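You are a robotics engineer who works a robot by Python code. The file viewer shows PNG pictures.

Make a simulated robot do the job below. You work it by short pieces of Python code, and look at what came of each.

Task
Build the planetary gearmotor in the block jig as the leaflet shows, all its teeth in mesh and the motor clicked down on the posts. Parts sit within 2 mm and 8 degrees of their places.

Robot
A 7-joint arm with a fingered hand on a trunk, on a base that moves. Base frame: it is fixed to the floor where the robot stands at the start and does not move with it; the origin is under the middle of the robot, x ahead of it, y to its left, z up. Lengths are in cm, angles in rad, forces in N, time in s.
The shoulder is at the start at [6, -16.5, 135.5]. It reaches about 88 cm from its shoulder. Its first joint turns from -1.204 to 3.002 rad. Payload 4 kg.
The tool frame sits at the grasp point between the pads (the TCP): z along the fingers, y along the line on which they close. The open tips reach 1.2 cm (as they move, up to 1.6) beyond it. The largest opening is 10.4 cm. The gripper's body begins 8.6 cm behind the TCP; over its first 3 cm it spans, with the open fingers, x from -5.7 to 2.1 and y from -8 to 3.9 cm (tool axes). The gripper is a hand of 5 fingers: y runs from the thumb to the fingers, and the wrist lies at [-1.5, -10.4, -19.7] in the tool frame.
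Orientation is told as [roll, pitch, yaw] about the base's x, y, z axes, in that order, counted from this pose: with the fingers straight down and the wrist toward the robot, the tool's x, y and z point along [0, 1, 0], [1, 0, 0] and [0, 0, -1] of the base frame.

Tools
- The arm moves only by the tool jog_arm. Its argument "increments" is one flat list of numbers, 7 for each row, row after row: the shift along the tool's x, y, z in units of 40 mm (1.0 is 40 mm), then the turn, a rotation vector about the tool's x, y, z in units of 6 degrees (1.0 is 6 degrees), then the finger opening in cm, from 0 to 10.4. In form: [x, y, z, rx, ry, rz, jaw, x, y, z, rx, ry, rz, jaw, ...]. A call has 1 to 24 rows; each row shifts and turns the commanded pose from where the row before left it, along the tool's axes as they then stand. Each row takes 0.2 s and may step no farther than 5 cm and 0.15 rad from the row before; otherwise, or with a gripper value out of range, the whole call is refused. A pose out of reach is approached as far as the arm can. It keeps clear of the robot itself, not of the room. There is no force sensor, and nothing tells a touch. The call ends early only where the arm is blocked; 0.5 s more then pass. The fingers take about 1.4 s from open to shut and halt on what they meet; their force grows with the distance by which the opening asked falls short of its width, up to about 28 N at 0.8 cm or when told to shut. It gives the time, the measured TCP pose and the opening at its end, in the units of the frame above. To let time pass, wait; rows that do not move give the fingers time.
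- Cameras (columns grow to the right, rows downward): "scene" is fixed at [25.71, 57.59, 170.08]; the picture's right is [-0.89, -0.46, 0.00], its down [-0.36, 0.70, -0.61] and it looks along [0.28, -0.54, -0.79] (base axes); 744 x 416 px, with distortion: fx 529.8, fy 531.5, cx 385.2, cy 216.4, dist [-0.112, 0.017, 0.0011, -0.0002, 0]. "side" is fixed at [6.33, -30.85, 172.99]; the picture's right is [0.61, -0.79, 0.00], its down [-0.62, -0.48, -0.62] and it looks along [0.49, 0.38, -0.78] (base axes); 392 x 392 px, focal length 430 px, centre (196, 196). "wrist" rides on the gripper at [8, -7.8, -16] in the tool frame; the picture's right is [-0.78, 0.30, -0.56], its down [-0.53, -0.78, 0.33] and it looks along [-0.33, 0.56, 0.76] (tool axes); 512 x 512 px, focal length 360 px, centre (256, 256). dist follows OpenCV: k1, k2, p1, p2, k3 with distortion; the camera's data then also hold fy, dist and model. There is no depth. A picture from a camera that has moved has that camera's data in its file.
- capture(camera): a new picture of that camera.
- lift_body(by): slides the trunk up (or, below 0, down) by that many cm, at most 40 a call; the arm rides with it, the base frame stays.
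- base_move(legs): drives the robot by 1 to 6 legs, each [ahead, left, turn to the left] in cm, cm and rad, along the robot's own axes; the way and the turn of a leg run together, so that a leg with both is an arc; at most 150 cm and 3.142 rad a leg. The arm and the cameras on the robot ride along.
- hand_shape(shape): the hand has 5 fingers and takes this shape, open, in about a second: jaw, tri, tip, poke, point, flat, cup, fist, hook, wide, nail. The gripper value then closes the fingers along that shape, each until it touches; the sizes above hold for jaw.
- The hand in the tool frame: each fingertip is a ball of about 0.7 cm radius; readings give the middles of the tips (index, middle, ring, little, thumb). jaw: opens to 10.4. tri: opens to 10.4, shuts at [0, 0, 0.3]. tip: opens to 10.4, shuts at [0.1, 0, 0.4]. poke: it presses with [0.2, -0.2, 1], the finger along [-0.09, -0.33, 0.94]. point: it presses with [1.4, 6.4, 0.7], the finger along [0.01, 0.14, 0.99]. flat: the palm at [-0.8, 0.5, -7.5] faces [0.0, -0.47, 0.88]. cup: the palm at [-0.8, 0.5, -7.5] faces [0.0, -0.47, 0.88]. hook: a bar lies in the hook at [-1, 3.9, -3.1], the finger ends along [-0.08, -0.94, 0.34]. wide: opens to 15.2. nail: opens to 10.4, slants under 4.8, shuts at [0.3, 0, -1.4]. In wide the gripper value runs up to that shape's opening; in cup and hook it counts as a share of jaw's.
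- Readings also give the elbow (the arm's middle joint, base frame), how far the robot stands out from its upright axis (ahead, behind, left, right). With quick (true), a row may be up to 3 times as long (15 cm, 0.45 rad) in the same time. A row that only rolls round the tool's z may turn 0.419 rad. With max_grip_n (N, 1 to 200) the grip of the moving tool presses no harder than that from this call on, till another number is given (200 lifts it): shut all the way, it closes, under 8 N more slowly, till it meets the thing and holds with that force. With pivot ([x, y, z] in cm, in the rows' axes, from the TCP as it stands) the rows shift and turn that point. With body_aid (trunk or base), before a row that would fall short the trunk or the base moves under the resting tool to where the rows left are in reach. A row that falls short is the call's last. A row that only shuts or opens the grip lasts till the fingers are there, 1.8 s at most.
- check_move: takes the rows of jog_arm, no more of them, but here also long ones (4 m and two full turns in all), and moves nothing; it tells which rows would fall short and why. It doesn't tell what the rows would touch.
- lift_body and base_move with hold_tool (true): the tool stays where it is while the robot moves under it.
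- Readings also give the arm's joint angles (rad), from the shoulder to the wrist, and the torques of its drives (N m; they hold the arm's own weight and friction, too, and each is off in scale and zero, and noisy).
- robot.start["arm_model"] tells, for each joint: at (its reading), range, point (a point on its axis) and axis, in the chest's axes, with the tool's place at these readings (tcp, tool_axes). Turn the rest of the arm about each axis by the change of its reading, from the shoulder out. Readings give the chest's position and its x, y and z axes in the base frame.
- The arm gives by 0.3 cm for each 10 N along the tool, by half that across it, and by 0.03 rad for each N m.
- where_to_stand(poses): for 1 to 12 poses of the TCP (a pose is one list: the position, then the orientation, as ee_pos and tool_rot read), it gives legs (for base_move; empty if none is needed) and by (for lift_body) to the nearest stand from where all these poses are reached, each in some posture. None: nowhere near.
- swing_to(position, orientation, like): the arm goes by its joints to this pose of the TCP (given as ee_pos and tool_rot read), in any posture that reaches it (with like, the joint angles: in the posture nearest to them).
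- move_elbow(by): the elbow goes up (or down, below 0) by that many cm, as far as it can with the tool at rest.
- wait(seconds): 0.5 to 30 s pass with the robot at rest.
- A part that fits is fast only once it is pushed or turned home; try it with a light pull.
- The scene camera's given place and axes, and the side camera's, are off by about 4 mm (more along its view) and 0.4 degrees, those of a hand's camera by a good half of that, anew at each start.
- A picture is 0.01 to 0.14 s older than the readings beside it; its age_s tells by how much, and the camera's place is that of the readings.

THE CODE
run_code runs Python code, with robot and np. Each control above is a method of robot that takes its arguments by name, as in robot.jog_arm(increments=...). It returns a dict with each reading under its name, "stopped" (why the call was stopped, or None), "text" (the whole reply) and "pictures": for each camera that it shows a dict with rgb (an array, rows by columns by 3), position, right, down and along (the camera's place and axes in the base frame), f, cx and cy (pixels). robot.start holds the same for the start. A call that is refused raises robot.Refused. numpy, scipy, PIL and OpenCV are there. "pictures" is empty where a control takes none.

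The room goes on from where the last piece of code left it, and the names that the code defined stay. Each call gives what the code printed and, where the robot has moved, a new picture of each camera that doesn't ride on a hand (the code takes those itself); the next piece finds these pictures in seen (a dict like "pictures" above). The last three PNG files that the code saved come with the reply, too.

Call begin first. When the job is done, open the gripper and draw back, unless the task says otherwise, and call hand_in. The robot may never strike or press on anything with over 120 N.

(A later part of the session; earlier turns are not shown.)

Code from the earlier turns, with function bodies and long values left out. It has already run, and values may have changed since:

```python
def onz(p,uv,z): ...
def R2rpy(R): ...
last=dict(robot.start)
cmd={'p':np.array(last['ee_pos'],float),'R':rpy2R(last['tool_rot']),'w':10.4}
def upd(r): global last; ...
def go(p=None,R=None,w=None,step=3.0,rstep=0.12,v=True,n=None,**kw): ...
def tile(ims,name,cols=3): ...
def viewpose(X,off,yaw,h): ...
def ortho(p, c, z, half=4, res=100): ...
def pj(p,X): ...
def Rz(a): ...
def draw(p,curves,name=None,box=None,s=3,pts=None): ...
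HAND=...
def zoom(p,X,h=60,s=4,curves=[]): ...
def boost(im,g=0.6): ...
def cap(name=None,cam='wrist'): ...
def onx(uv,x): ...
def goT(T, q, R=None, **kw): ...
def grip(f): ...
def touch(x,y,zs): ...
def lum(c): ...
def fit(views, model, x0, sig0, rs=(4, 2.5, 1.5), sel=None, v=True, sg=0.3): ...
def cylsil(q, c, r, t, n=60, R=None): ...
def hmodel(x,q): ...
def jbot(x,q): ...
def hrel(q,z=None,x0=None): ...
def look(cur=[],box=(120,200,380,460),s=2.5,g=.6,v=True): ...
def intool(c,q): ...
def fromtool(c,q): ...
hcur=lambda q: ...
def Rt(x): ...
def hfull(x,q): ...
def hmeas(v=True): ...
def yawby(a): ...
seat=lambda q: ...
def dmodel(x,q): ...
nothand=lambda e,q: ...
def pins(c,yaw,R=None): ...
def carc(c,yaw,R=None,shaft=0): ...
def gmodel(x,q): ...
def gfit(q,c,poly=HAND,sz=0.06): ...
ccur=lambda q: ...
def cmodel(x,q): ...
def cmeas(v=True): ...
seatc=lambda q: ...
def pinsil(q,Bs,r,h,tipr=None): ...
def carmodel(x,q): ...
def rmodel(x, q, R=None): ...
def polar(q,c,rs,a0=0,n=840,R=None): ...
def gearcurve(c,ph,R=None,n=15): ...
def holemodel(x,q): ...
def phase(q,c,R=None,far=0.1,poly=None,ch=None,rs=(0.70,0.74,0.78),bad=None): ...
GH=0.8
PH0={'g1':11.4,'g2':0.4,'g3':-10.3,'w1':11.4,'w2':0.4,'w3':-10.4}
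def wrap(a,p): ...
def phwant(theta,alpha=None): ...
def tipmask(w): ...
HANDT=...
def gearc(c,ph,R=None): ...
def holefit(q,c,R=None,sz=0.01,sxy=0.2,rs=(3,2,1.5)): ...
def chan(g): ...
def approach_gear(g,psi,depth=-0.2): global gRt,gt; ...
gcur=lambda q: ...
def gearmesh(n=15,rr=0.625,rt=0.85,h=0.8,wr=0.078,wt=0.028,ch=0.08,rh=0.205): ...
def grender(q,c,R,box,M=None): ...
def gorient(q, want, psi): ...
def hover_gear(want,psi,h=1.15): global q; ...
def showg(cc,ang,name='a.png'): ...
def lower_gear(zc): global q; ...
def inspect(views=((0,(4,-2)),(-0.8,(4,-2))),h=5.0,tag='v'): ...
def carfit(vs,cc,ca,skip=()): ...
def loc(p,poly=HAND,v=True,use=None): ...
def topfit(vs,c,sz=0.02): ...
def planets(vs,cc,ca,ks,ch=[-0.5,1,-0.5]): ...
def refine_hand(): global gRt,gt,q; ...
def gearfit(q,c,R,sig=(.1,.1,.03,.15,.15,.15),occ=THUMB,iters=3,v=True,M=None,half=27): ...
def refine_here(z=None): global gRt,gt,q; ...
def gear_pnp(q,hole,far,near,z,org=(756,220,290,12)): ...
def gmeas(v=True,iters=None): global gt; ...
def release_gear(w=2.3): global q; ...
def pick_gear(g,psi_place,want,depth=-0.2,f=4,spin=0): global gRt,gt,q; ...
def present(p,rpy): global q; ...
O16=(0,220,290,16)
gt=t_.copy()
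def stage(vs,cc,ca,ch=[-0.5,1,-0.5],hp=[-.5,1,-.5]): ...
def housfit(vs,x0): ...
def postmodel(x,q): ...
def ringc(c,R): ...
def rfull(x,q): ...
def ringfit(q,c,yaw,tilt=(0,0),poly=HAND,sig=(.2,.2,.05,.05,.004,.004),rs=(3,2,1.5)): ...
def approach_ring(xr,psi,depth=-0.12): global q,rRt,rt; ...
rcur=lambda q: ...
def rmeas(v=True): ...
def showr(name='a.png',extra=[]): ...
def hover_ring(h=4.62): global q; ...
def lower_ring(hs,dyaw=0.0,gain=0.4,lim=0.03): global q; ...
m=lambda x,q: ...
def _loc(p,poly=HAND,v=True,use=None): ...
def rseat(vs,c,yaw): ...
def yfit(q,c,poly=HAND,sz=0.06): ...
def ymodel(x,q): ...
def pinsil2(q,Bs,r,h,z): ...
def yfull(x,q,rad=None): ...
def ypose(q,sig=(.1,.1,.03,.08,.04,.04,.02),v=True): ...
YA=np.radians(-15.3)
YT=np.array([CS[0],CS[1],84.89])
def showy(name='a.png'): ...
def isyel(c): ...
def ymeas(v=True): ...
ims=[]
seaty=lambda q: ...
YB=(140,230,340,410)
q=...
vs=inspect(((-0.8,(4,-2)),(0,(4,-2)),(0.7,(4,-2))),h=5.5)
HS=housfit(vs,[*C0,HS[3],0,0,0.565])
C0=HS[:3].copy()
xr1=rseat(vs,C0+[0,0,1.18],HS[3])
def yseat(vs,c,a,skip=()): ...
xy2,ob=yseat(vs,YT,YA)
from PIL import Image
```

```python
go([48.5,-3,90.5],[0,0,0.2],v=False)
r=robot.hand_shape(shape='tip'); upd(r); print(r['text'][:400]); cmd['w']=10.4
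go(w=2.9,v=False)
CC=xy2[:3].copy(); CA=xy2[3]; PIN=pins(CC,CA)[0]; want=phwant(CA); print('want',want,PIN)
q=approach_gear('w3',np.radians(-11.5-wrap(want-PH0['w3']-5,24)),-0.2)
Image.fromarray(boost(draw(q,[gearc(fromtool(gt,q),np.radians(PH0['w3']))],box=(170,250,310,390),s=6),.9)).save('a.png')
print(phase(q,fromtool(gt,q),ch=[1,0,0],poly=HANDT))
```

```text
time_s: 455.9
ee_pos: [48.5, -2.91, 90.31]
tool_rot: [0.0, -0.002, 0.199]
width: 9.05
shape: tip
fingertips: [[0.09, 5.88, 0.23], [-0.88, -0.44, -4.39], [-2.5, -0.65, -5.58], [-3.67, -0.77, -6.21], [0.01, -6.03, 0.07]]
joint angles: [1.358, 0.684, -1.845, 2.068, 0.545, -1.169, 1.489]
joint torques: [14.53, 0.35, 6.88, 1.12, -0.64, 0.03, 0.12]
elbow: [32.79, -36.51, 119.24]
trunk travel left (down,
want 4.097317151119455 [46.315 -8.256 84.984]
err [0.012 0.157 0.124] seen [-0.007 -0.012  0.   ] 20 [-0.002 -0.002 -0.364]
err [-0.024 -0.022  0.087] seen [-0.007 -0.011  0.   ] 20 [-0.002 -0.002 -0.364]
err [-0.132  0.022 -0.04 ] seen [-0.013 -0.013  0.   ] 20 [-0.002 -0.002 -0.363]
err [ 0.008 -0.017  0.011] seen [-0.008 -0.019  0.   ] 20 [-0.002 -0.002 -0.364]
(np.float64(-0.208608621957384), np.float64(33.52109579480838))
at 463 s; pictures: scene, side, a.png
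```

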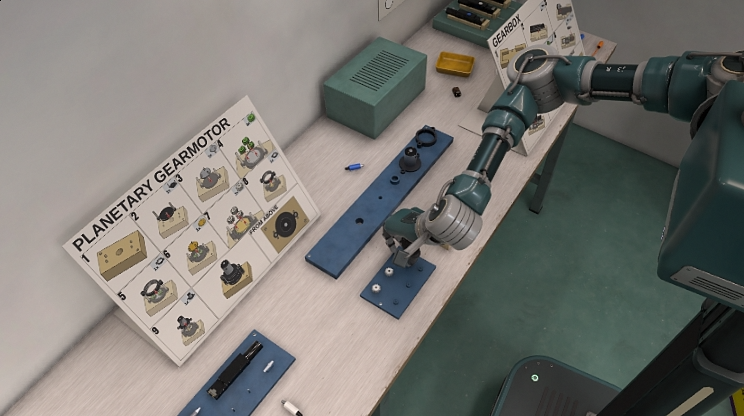

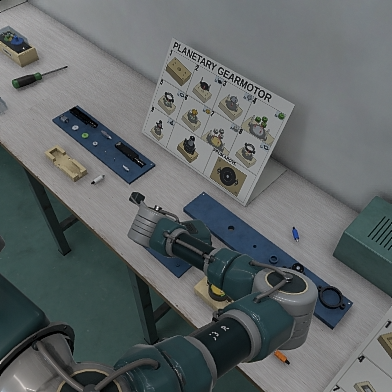

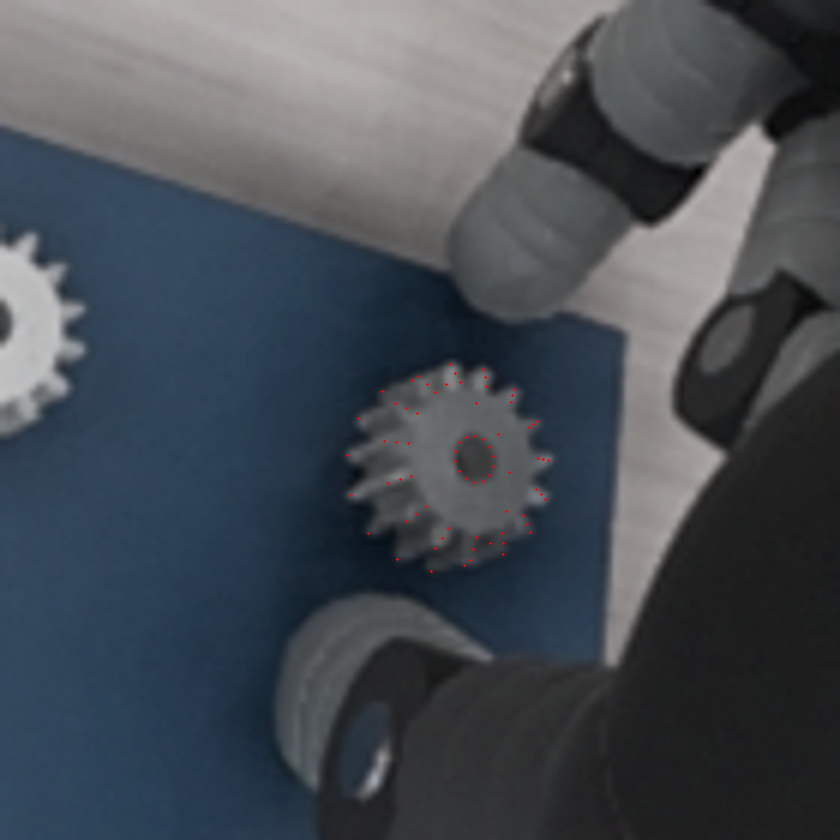

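```python
go(w=2.0,v=False,max_grip_n=4); grip(4)
go(cmd['p']+[0,0,0.6],step=0.2,v=False); go(cmd['p']+[0,0,1.5],step=0.5,v=False)
go([cmd['p'][0],cmd['p'][1],86.0],step=1.0,v=False)
present([45.5,6.5,86.0],R2rpy(cmd['R']))
Image.fromarray(q['rgb']).save('a.png')
```

```text
grip 4 w 1.51 [[-0.1, 1.39, 0.42], [-0.78, -0.4, -5.21], [-2.5, -0.71, -6.06], [-3.62, -0.83, -6.61], [-0.02, -1.5, 0.33]] None
1.34 [[0.08, 1.36, 0.42], [-0.76, -0.29, -5.44], [-2.51, -0.58, -6.21], [-3.72, -0.72, -6.76], [-0.04, -1.37, 0.34]] [ 0.008 -0.017 -0.189]
at 470 s; pictures: scene, side, b.png, a.png
```

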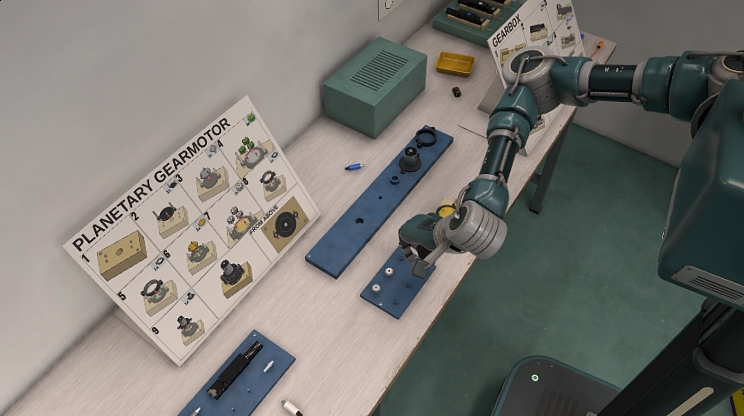

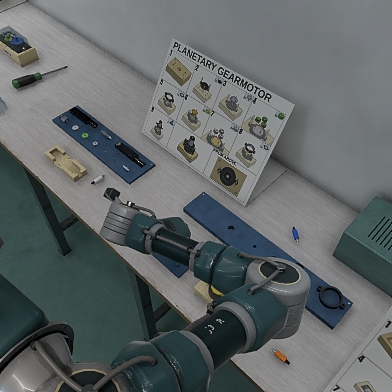

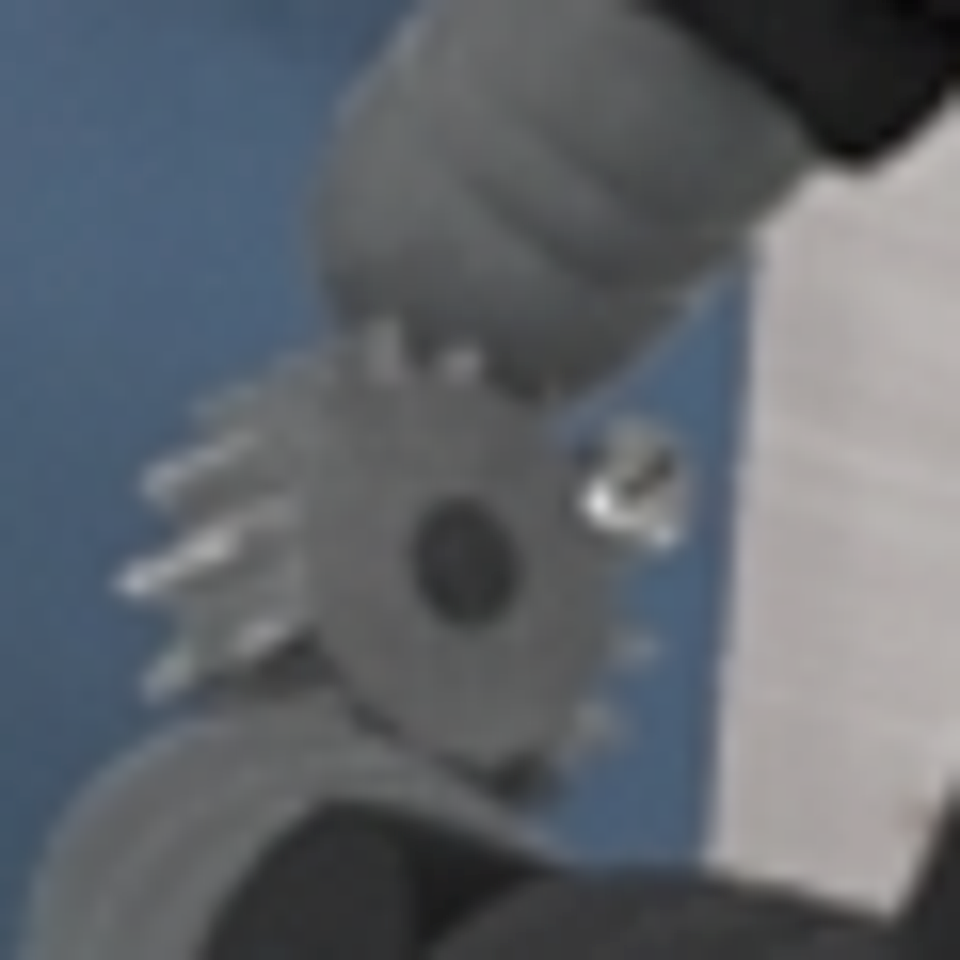

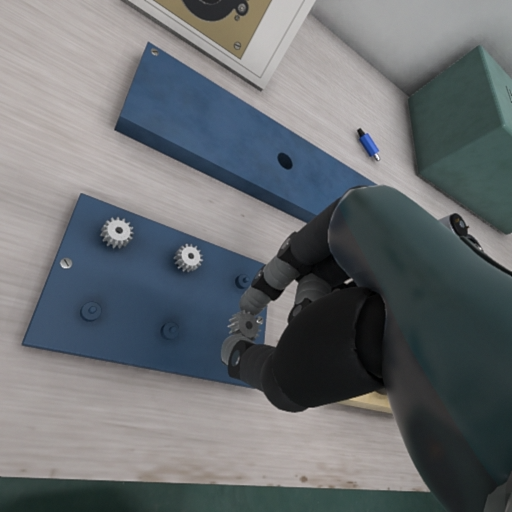

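```python
def present2(p,rpy):
    global q
    go(p,rpy,step=2,v=False); upd(robot.wait(seconds=0.5)); q=loc(cap(),poly=HANDT,v=False); print(last['width'],last['fingertips'],gt)
    im=draw(q,[],box=(220,290,280,350),s=16).astype(float); lo,hi=np.percentile(im[300:850,100:700],[1,99.5]); Image.fromarray(np.uint8(np.clip((im-lo)/(hi-lo),0,1)*255)).save('b.png')
present2([46.2,8.8,86.0],R2rpy(cmd['R']))
```

```text
1.34 [[0.08, 1.36, 0.42], [-0.76, -0.29, -5.44], [-2.51, -0.58, -6.21], [-3.72, -0.72, -6.76], [-0.04, -1.37, 0.34]] [ 0.008 -0.017 -0.189]
at 471 s; pictures: scene, side, b.png
```

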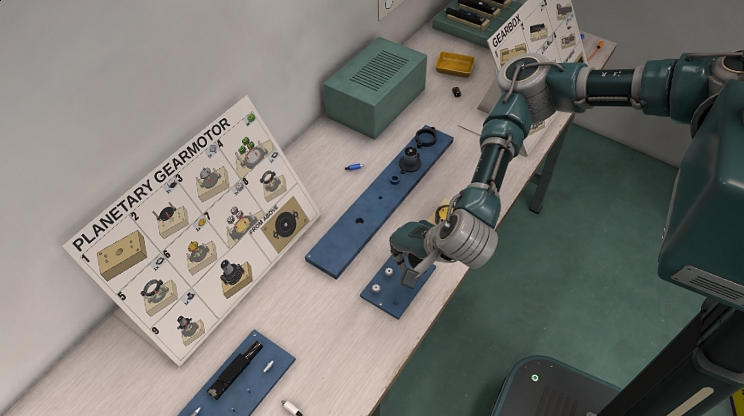

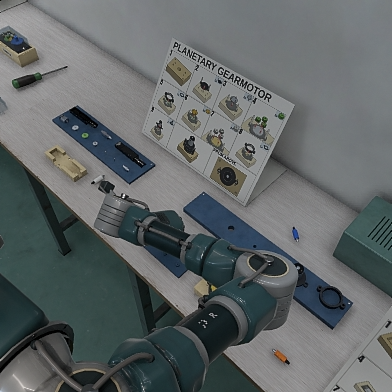

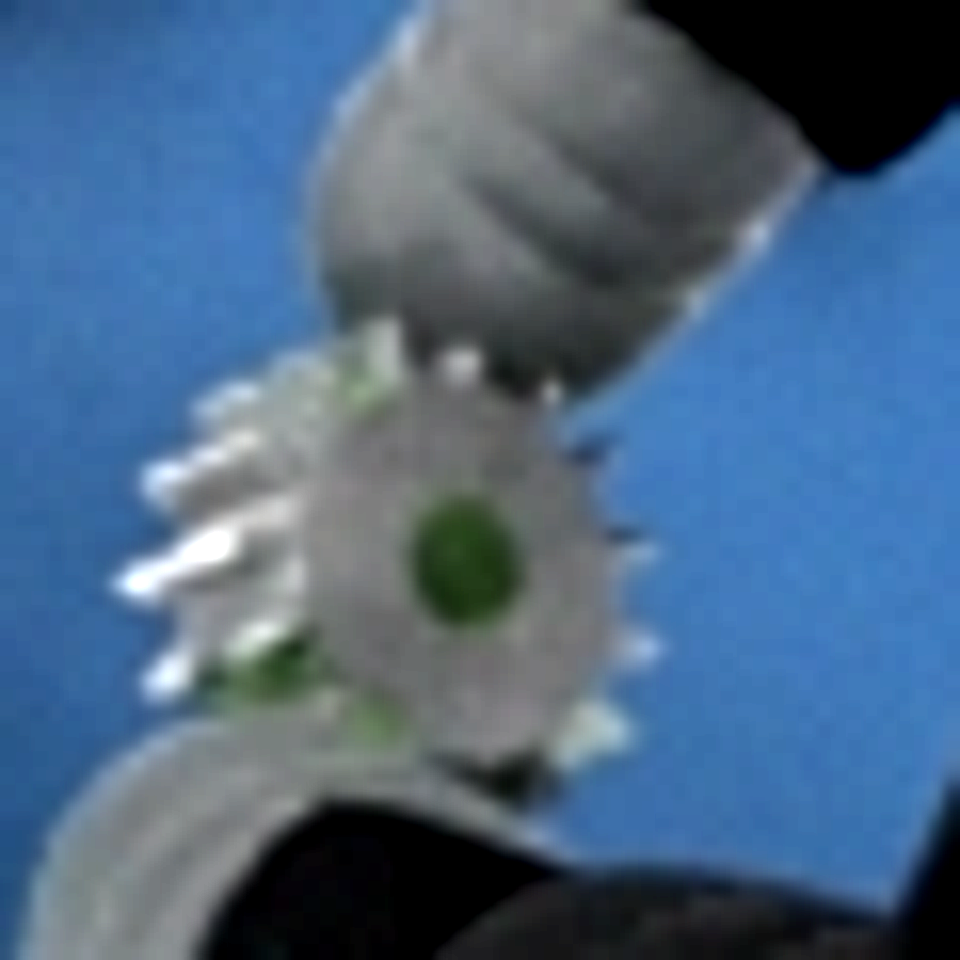

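```python
t_,R_=gear_pnp(q,(466,562),[(662,549),(664,650),(634,738),(615,453),(553,388)],[(112,585),(140,484),(143,692),(192,410)],gt[2],O16)
gt=t_; gRt=q['R'].T@R_
Image.fromarray(boost(draw(q,[gearc(fromtool(gt,q),0,R_)],box=(220,290,280,350),s=12),.8)).save('b.png')
print(np.degrees(R2rpy(gorient(q,want,-11.5))))
```

```text
pnp [0.043 0.052 0.016 0.104 0.296 0.858] axis [ 0.104 -0.016] phase -7.0 cost 7.422875438864611
[ 1.089 -5.994 -9.825]
at 471 s; pictures: b.png
```

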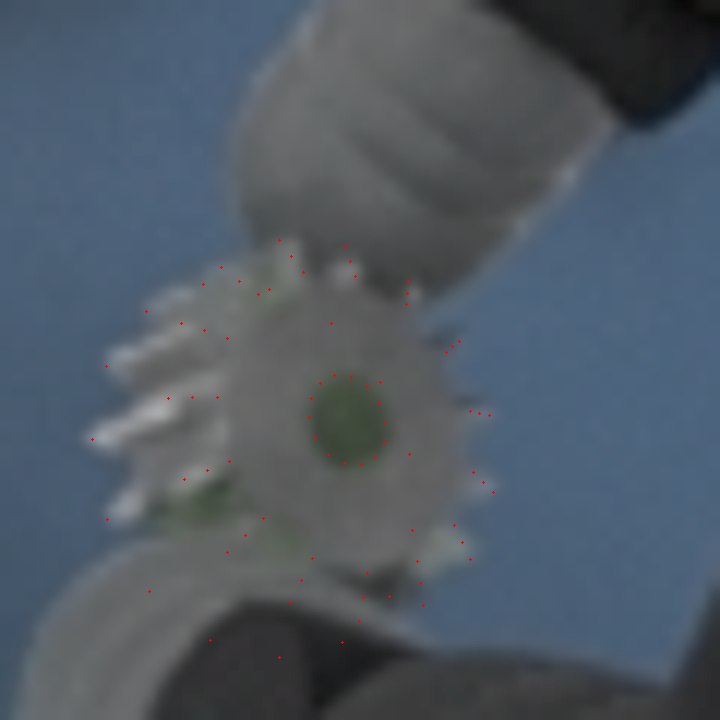

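```python
hover_gear(want-2,-11.5); showg(CC,CA)
```

```text
rpy deg [  1.089  -5.994 -11.825]
bot-pin [-0.09   0.072  2.482] axis [0.    0.004] ph 1.8 gt [ 0.031  0.052 -0.189] 20 T-cmd [-0.187  0.057 -0.067] w 1.34
rpy deg [  1.089  -5.994 -11.825]
bot-pin [ 0.07  -0.115  1.137] axis [0.001 0.003] ph 2.3 gt [ 0.03   0.051 -0.189] 20 T-cmd [-0.114 -0.055 -0.081] w 1.34
bot-pin [-0.019  0.035  1.168] axis [0.001 0.002] ph 2.3 gt [ 0.029  0.051 -0.189] 20 T-cmd [-0.151  0.009 -0.06 ] w 1.34
at 477 s; pictures: scene, side, a.png
```

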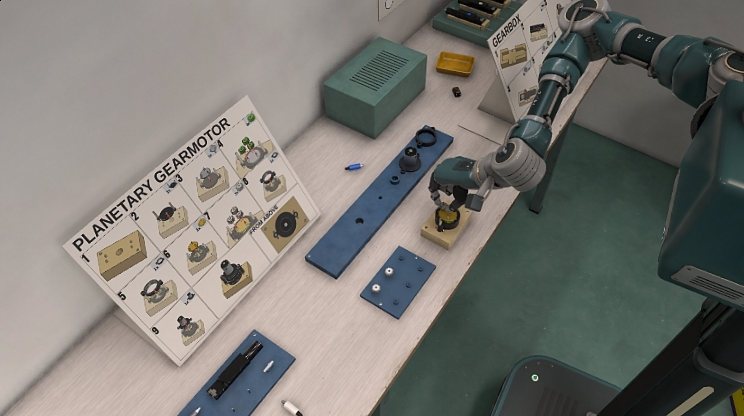

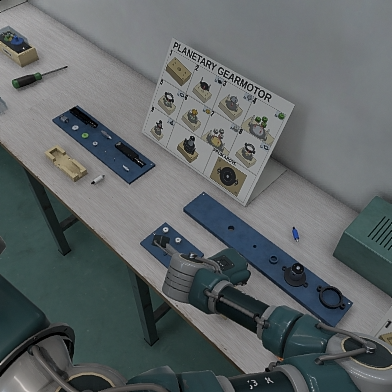

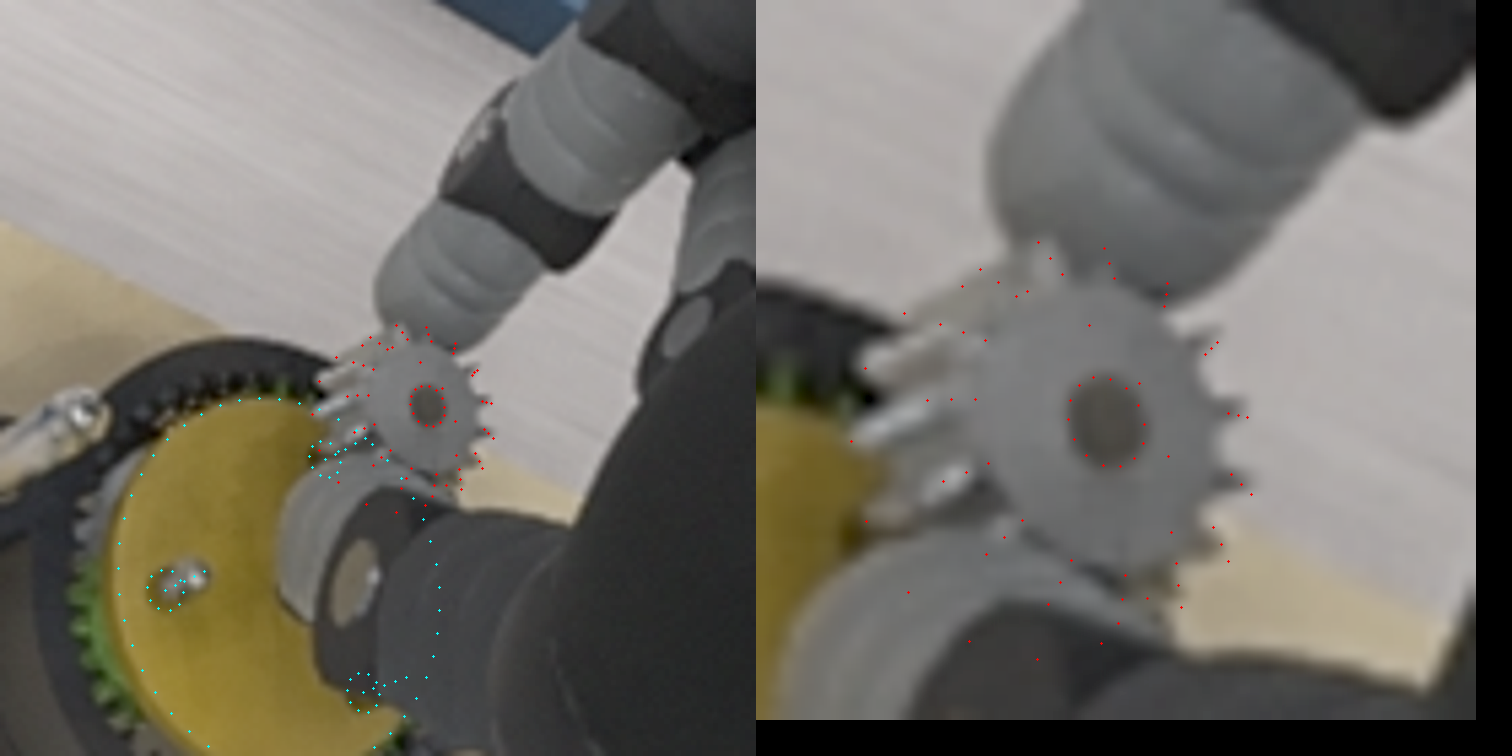

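```python
ok=lower_gear(CC[2]); print(ok); showg(CC,CA)
```

```text
bot-pin [-0.059 -0.031  0.903] axis [0.    0.003] ph 2.3 gt [ 0.03   0.052 -0.189] 20 T-cmd [-0.202 -0.041 -0.124] w 1.34
bot-pin [-0.06   0.077  0.744] axis [0.001 0.002] ph 2.3 gt [ 0.029  0.053 -0.189] 20 T-cmd [-0.233  0.052 -0.084] w 1.34
bot-pin [-0.06   0.038  0.512] axis [0.001 0.002] ph 2.3 gt [ 0.028  0.052 -0.189] 20 T-cmd [-0.25   0.038 -0.115] w 1.34
bot-pin [ 0.014 -0.046  0.503] axis [0.001 0.002] ph 2.3 gt [ 0.033  0.051 -0.189] 20 T-cmd [-0.194 -0.04  -0.046] w 1.34
bot-pin [0.022 0.021 0.502] axis [0.001 0.002] ph 2.3 gt [ 0.026  0.048 -0.19 ] 20 T-cmd [-0.177  0.019  0.022] w 1.34
bot-pin [-0.007  0.058  0.476] axis [0.001 0.002] ph 2.3 gt [ 0.017  0.09  -0.185] 20 T-cmd [-0.239  0.079  0.064] w 1.34
resistance
False
at 481 s; pictures: scene, side, a.png
```

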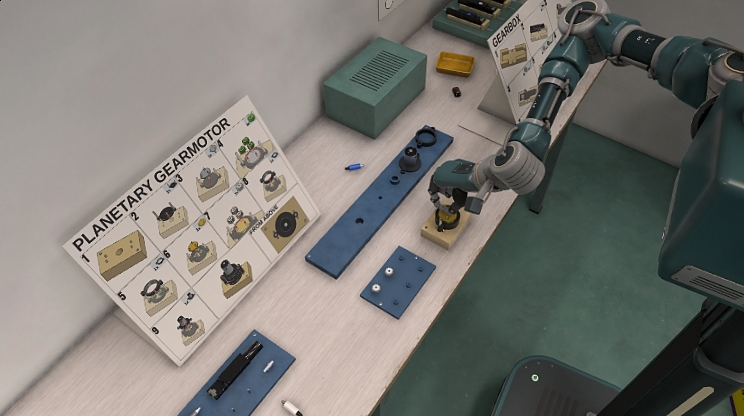

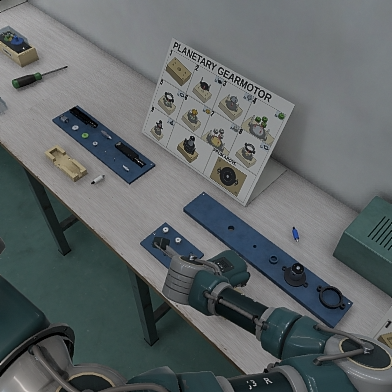

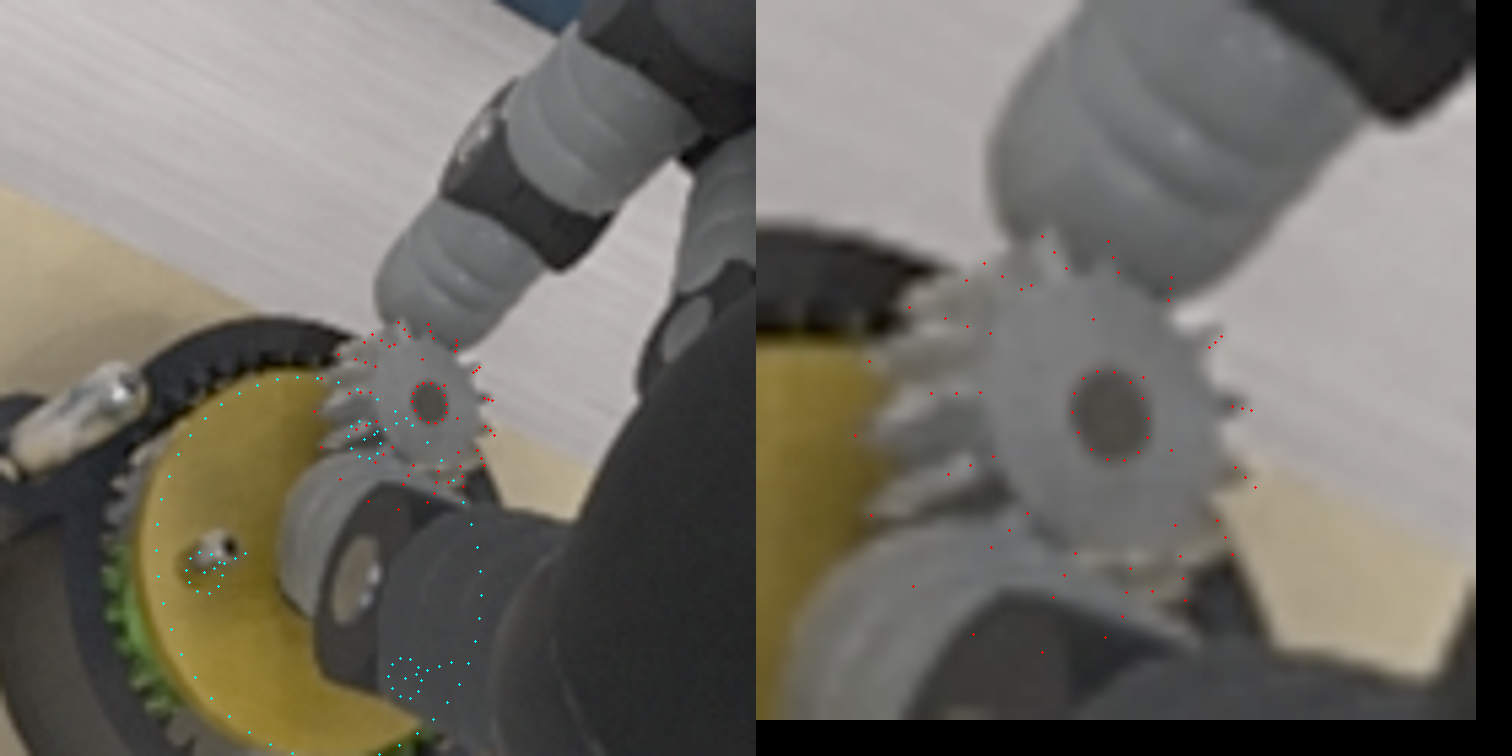

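```python
q_old=q
go(cmd['p']+[0,0,0.15],v=False); upd(robot.wait(seconds=0.5)); q=gmeas()
f_=lambda q:boost(draw(q,[gearc(q['gc'],0,q['gR']),carc(CC,CA),ringc(xr1[:3],Rz(HS[3]))],box=(150,260,310,420),s=5),.7)
tile([f_(q_old),f_(q)],'a.png',2)
print(len(q_old['obs']),len(q['obs']),xr1)
```

```text
bot-pin [0.029 0.05  0.503] axis [-0.004 -0.004] ph 2.3 gt [ 0.021  0.072 -0.187] 20 T-cmd [-0.189  0.061 -0.059] w 1.33
183 183 [45.037 -8.036 84.573  1.468  0.002 -0.001]
at 483 s; pictures: scene, side, a.png
```

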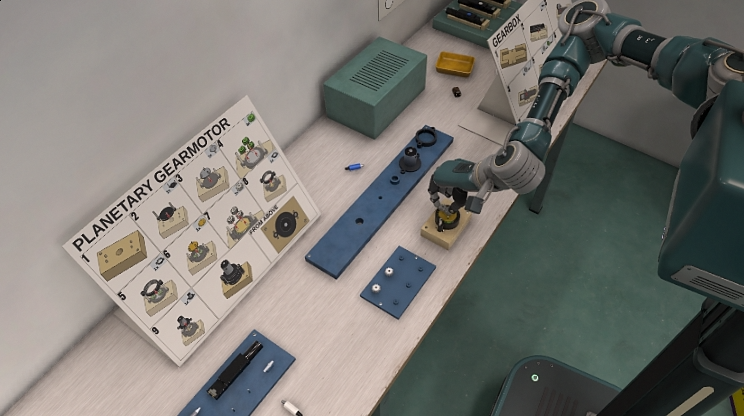

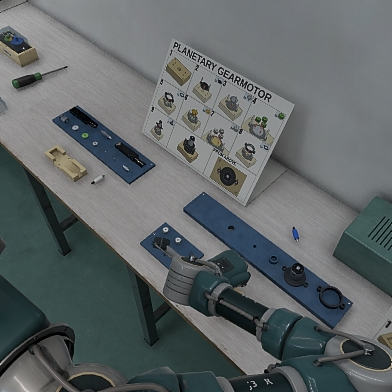

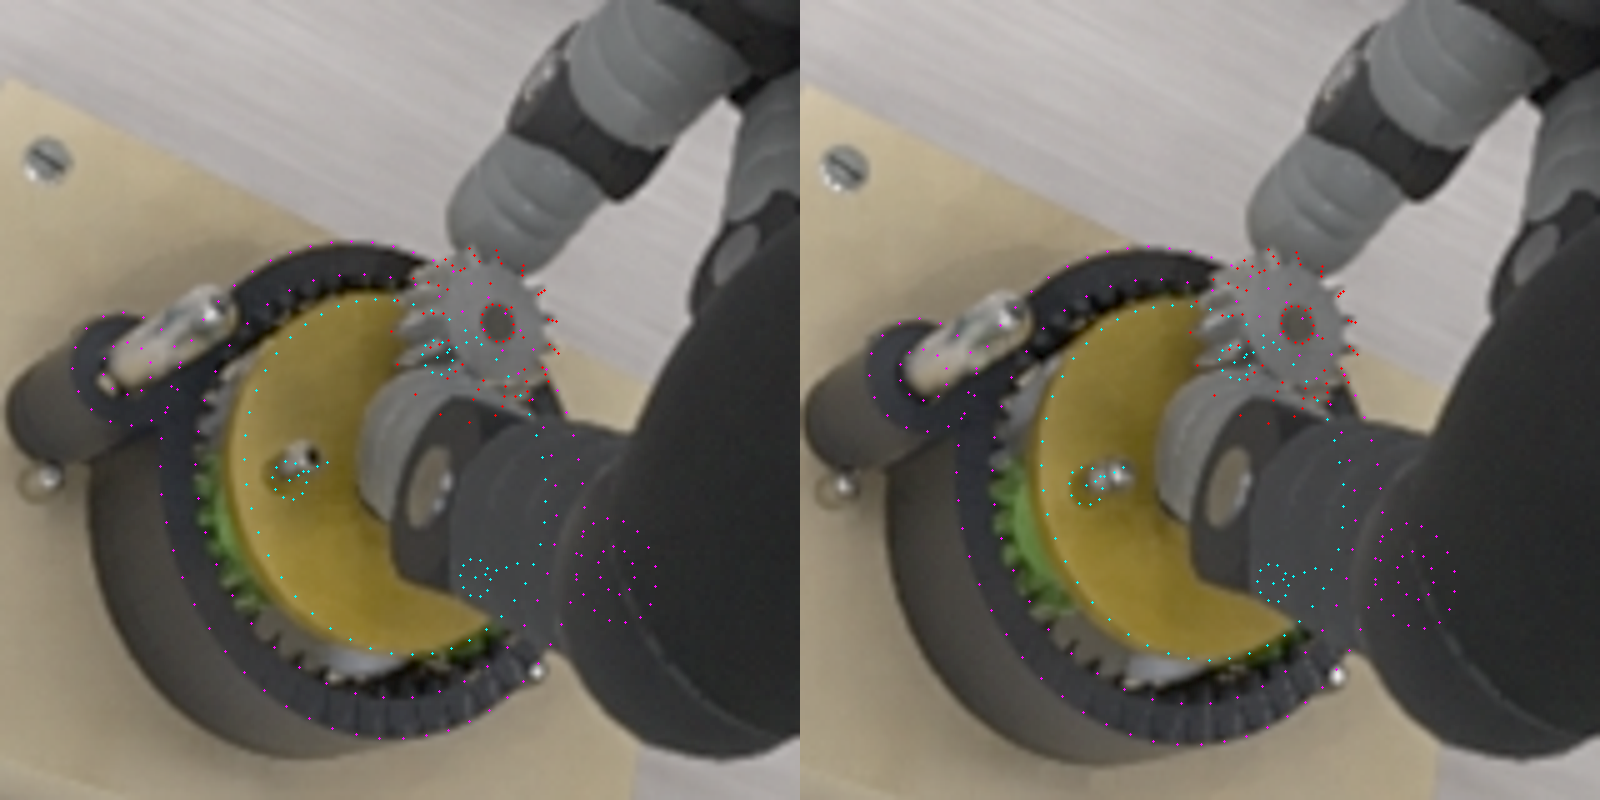

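```python
a=release_gear(); vs=inspect(h=5.5)
x,ob=yseat(vs,CC,CA,skip=(0,)); xy3=x
ph=planets(vs,x[:3],x[3],[0],ch=[0,0,1])
tile([a]+[boost(zoom(v,CC,h=63,s=4,curves=[carc(x[:3],x[3]),gearc(pins(x[:3],x[3])[0]+[0,0,GH],np.radians(ph[0]))]),.8) for v in vs],'a.png',3)
```

```text
2.12 [[0.13, 1.79, 0.29], [-0.76, -0.29, -5.44], [-2.51, -0.52, -6.09], [-3.72, -0.72, -6.76], [0.06, -2.03, 0.3]]
fit [45.076 -8.022 84.968 -0.152  0.01   0.001  1.843] n 183 med 0.15 sd [0.004 0.005 0.017 0.003 0.006 0.006 0.003]
planet 0 off -0.02 0.04 phase -11.1 [-11.6, -10.4] want -0.9 amp 93.2
at 490 s; pictures: scene, side, a.png
```

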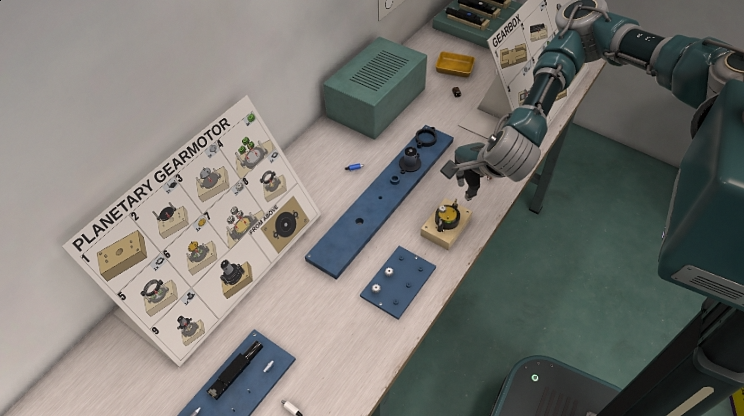

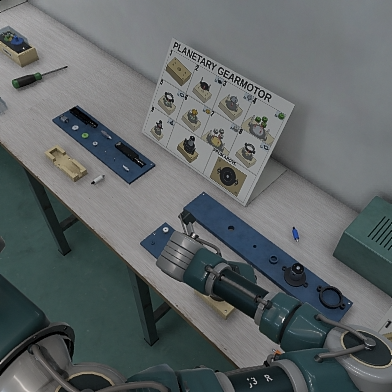

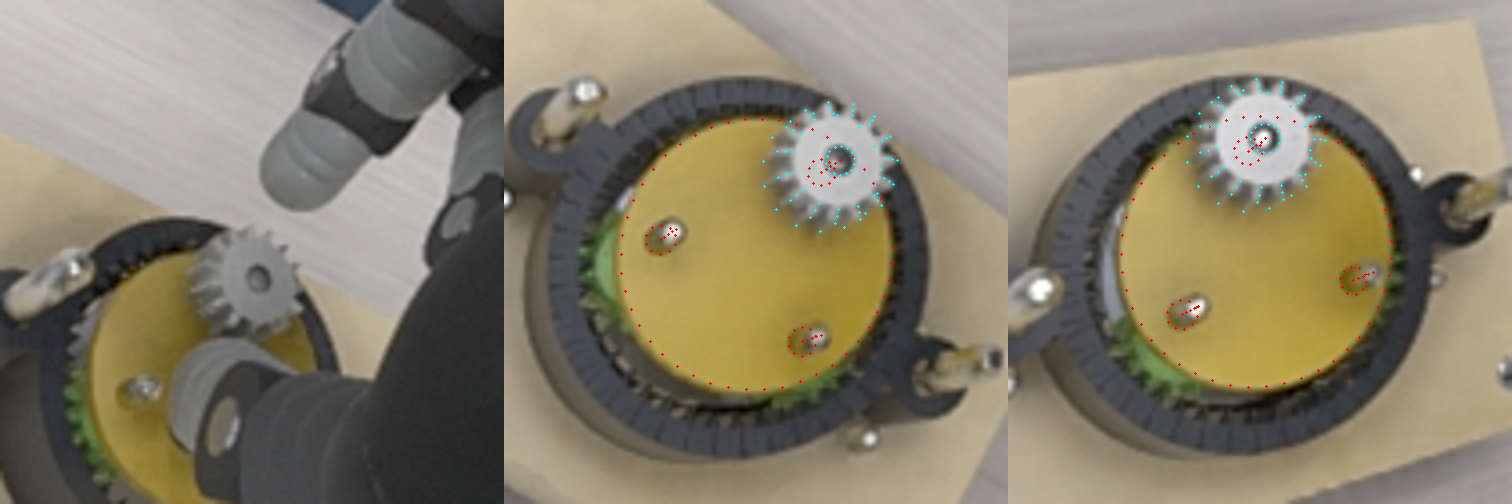

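```python
CC=xy3[:3].copy(); CA=xy3[3]; PIN=pins(CC,CA)[1]; want=9.0
pick_gear('w2',20,want,spin=4)
present2([46.5,8.3,86.0],R2rpy(cmd['R']))
```

```text
pick yaw 15.399999999999999
err [ 0.016 -0.088  0.051] seen [-0.007 -0.003  0.   ] 20 [-0.001 -0.001  0.27 ]
err [-0.03  -0.03   0.111] seen [-0.011  0.001  0.   ] 20 [-0.002 -0.002  0.27 ]
err [-0.048  0.005 -0.004] seen [-0.009 -0.001  0.   ] 20 [-0.002 -0.003  0.27 ]
err [-0.034  0.031 -0.019] seen [-0.006  0.     0.   ] 20 [-0.001 -0.002  0.27 ]
grip 4 w 0.8 [[-0.02, 1.27, 0.42], [-0.98, -0.33, -5.19], [-2.5, -0.7, -6.01], [-3.59, -0.65, -6.62], [-0.07, -1.4, 0.24]] None
0.0 [[0.11, 0.36, 0.39], [-0.76, -0.32, -5.51], [-2.46, -0.63, -6.24], [-3.55, -0.65, -6.77], [0.05, -0.74, 0.26]] [-0.034  0.031 -0.219]
at 504 s; pictures: scene, side, b.png
```

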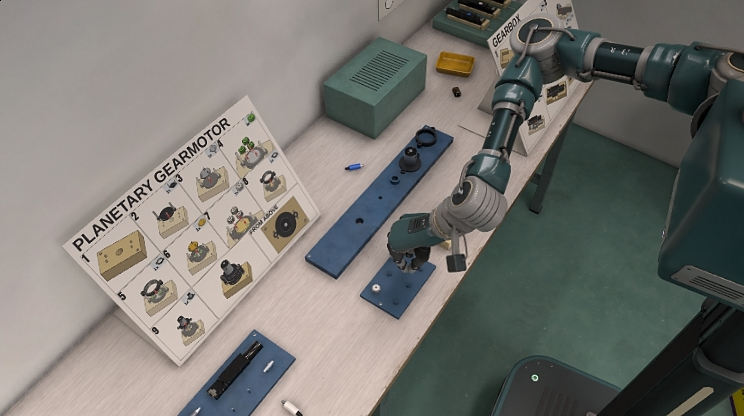

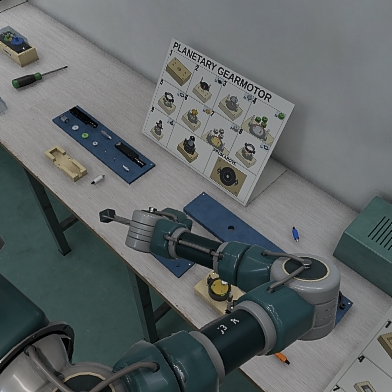

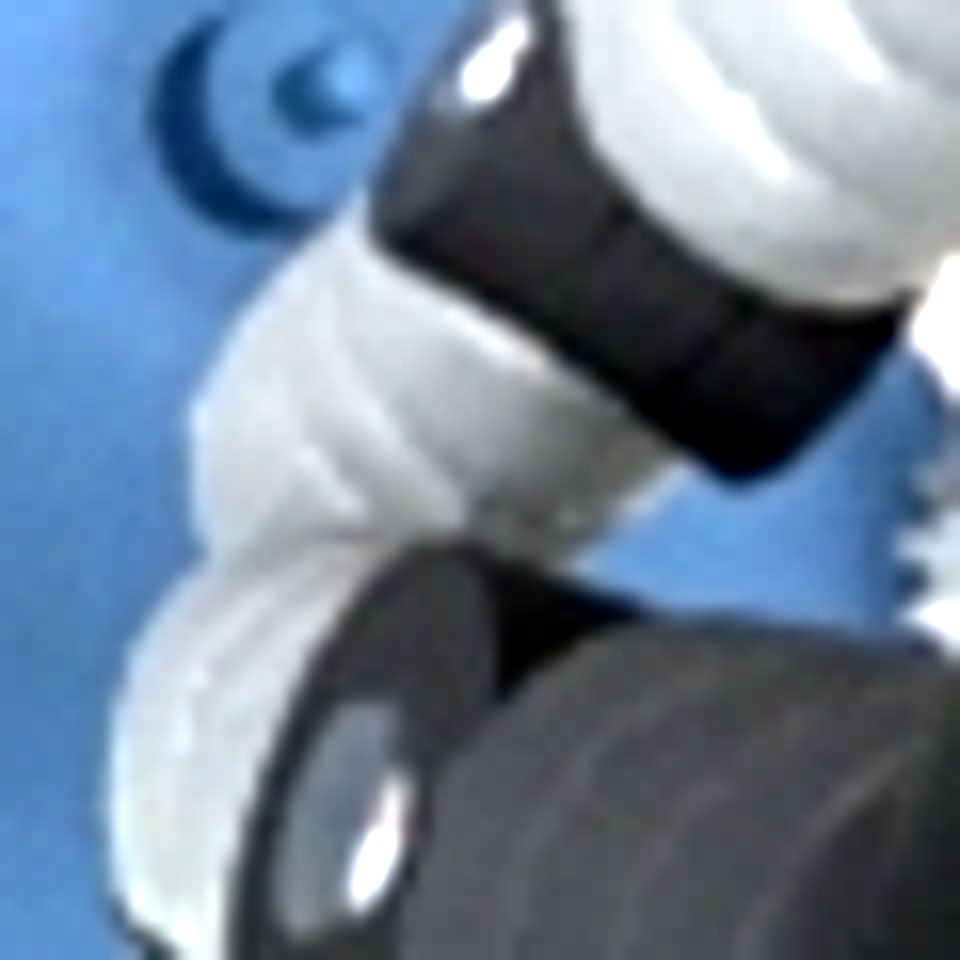

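```python
go(w=2.9,v=False); p,R=viewpose([48.5,6.5,81],(4,-2),0.27,7); go(p,R,v=False); q=loc(cap(),poly=HAND,v=True)
Image.fromarray(q['rgb']).resize((1280,1280),Image.BICUBIC).save('a.png')
```

```text
loc n 159 T [51.315  3.318 88.02 ] rpy [-0.001 -0.001  0.27 ] T-cmd [-0.179  0.14   0.02 ] sd [0.016 0.032 0.013]
at 506 s; pictures: scene, side, a.png
```

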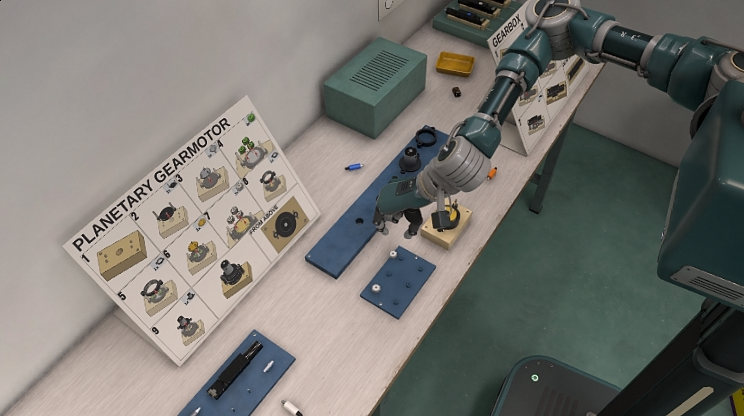

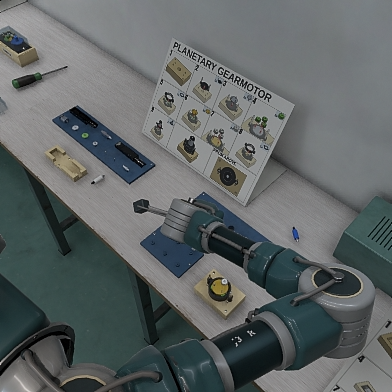

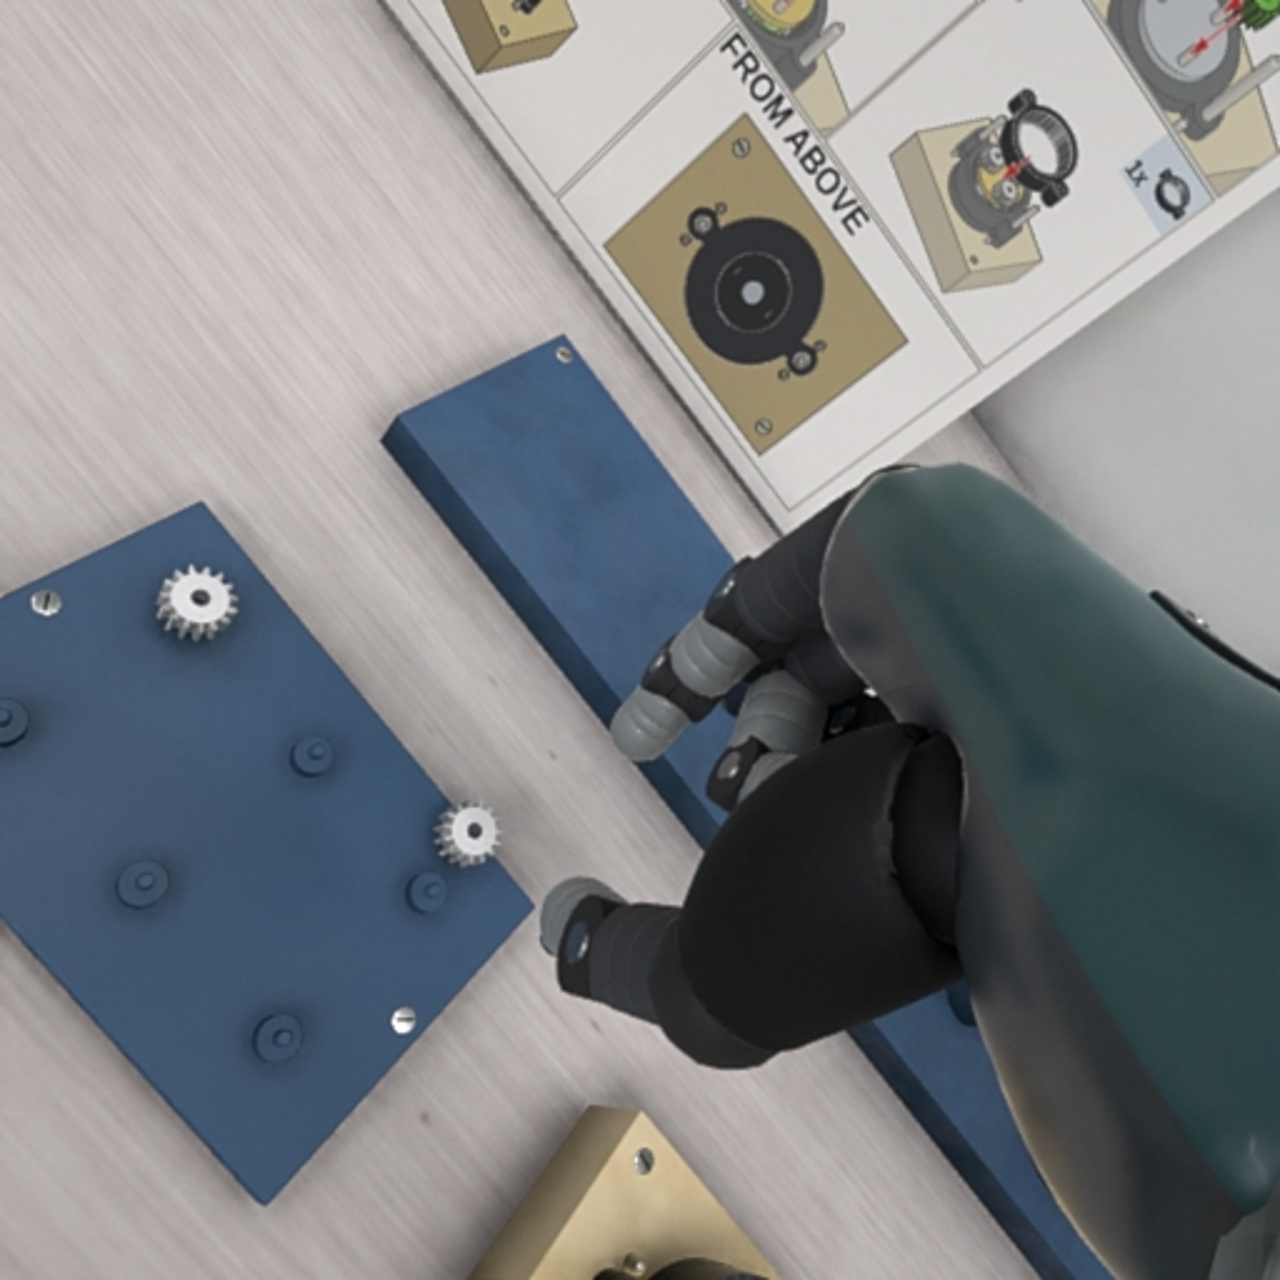

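```python
X0=onz(q,(475/2.5,831/2.5),81.75); print(X0)
vs=[q]
for yaw,off in ((-0.6,(4,-2)),(0.8,(3,-3))):
    p,R=viewpose(X0,off,yaw,5.5); p[2]=max(p[2],88.5); go(p,R,v=False); vs.append(loc(cap(),v=False))
x,ob=fit(vs,holemodel,[*X0,0.2],[.3,.3,.3,.02],rs=(3,2,1.5)); W2=x.copy()
phs=[phase(v,x[:3],ch=[1,0,0],far=0.5) for v in vs]; print([(np.degrees(a),b) for a,b in phs])
tile([boost(ortho(v,x,80.95,half=2.5,res=100),.8) for v in vs]+[boost(zoom(v,x[:3],h=50,s=5,curves=[gearc(x[:3],phs[0][0])]),.8) for v in vs],'a.png',3)
```

```text
[51.611  4.094 81.75 ]
fit [51.572  4.171 81.848  0.197] n 60 med 0.03 sd [0.006 0.005 0.019 0.002]
[(np.float64(0.23499065902399324), np.float64(24.410271873587345)), (np.float64(-0.4020715749700819), np.float64(43.21614418474578)), (np.float64(1.0152584494158454), np.float64(29.60102640693261))]
at 511 s; pictures: scene, side, a.png
```

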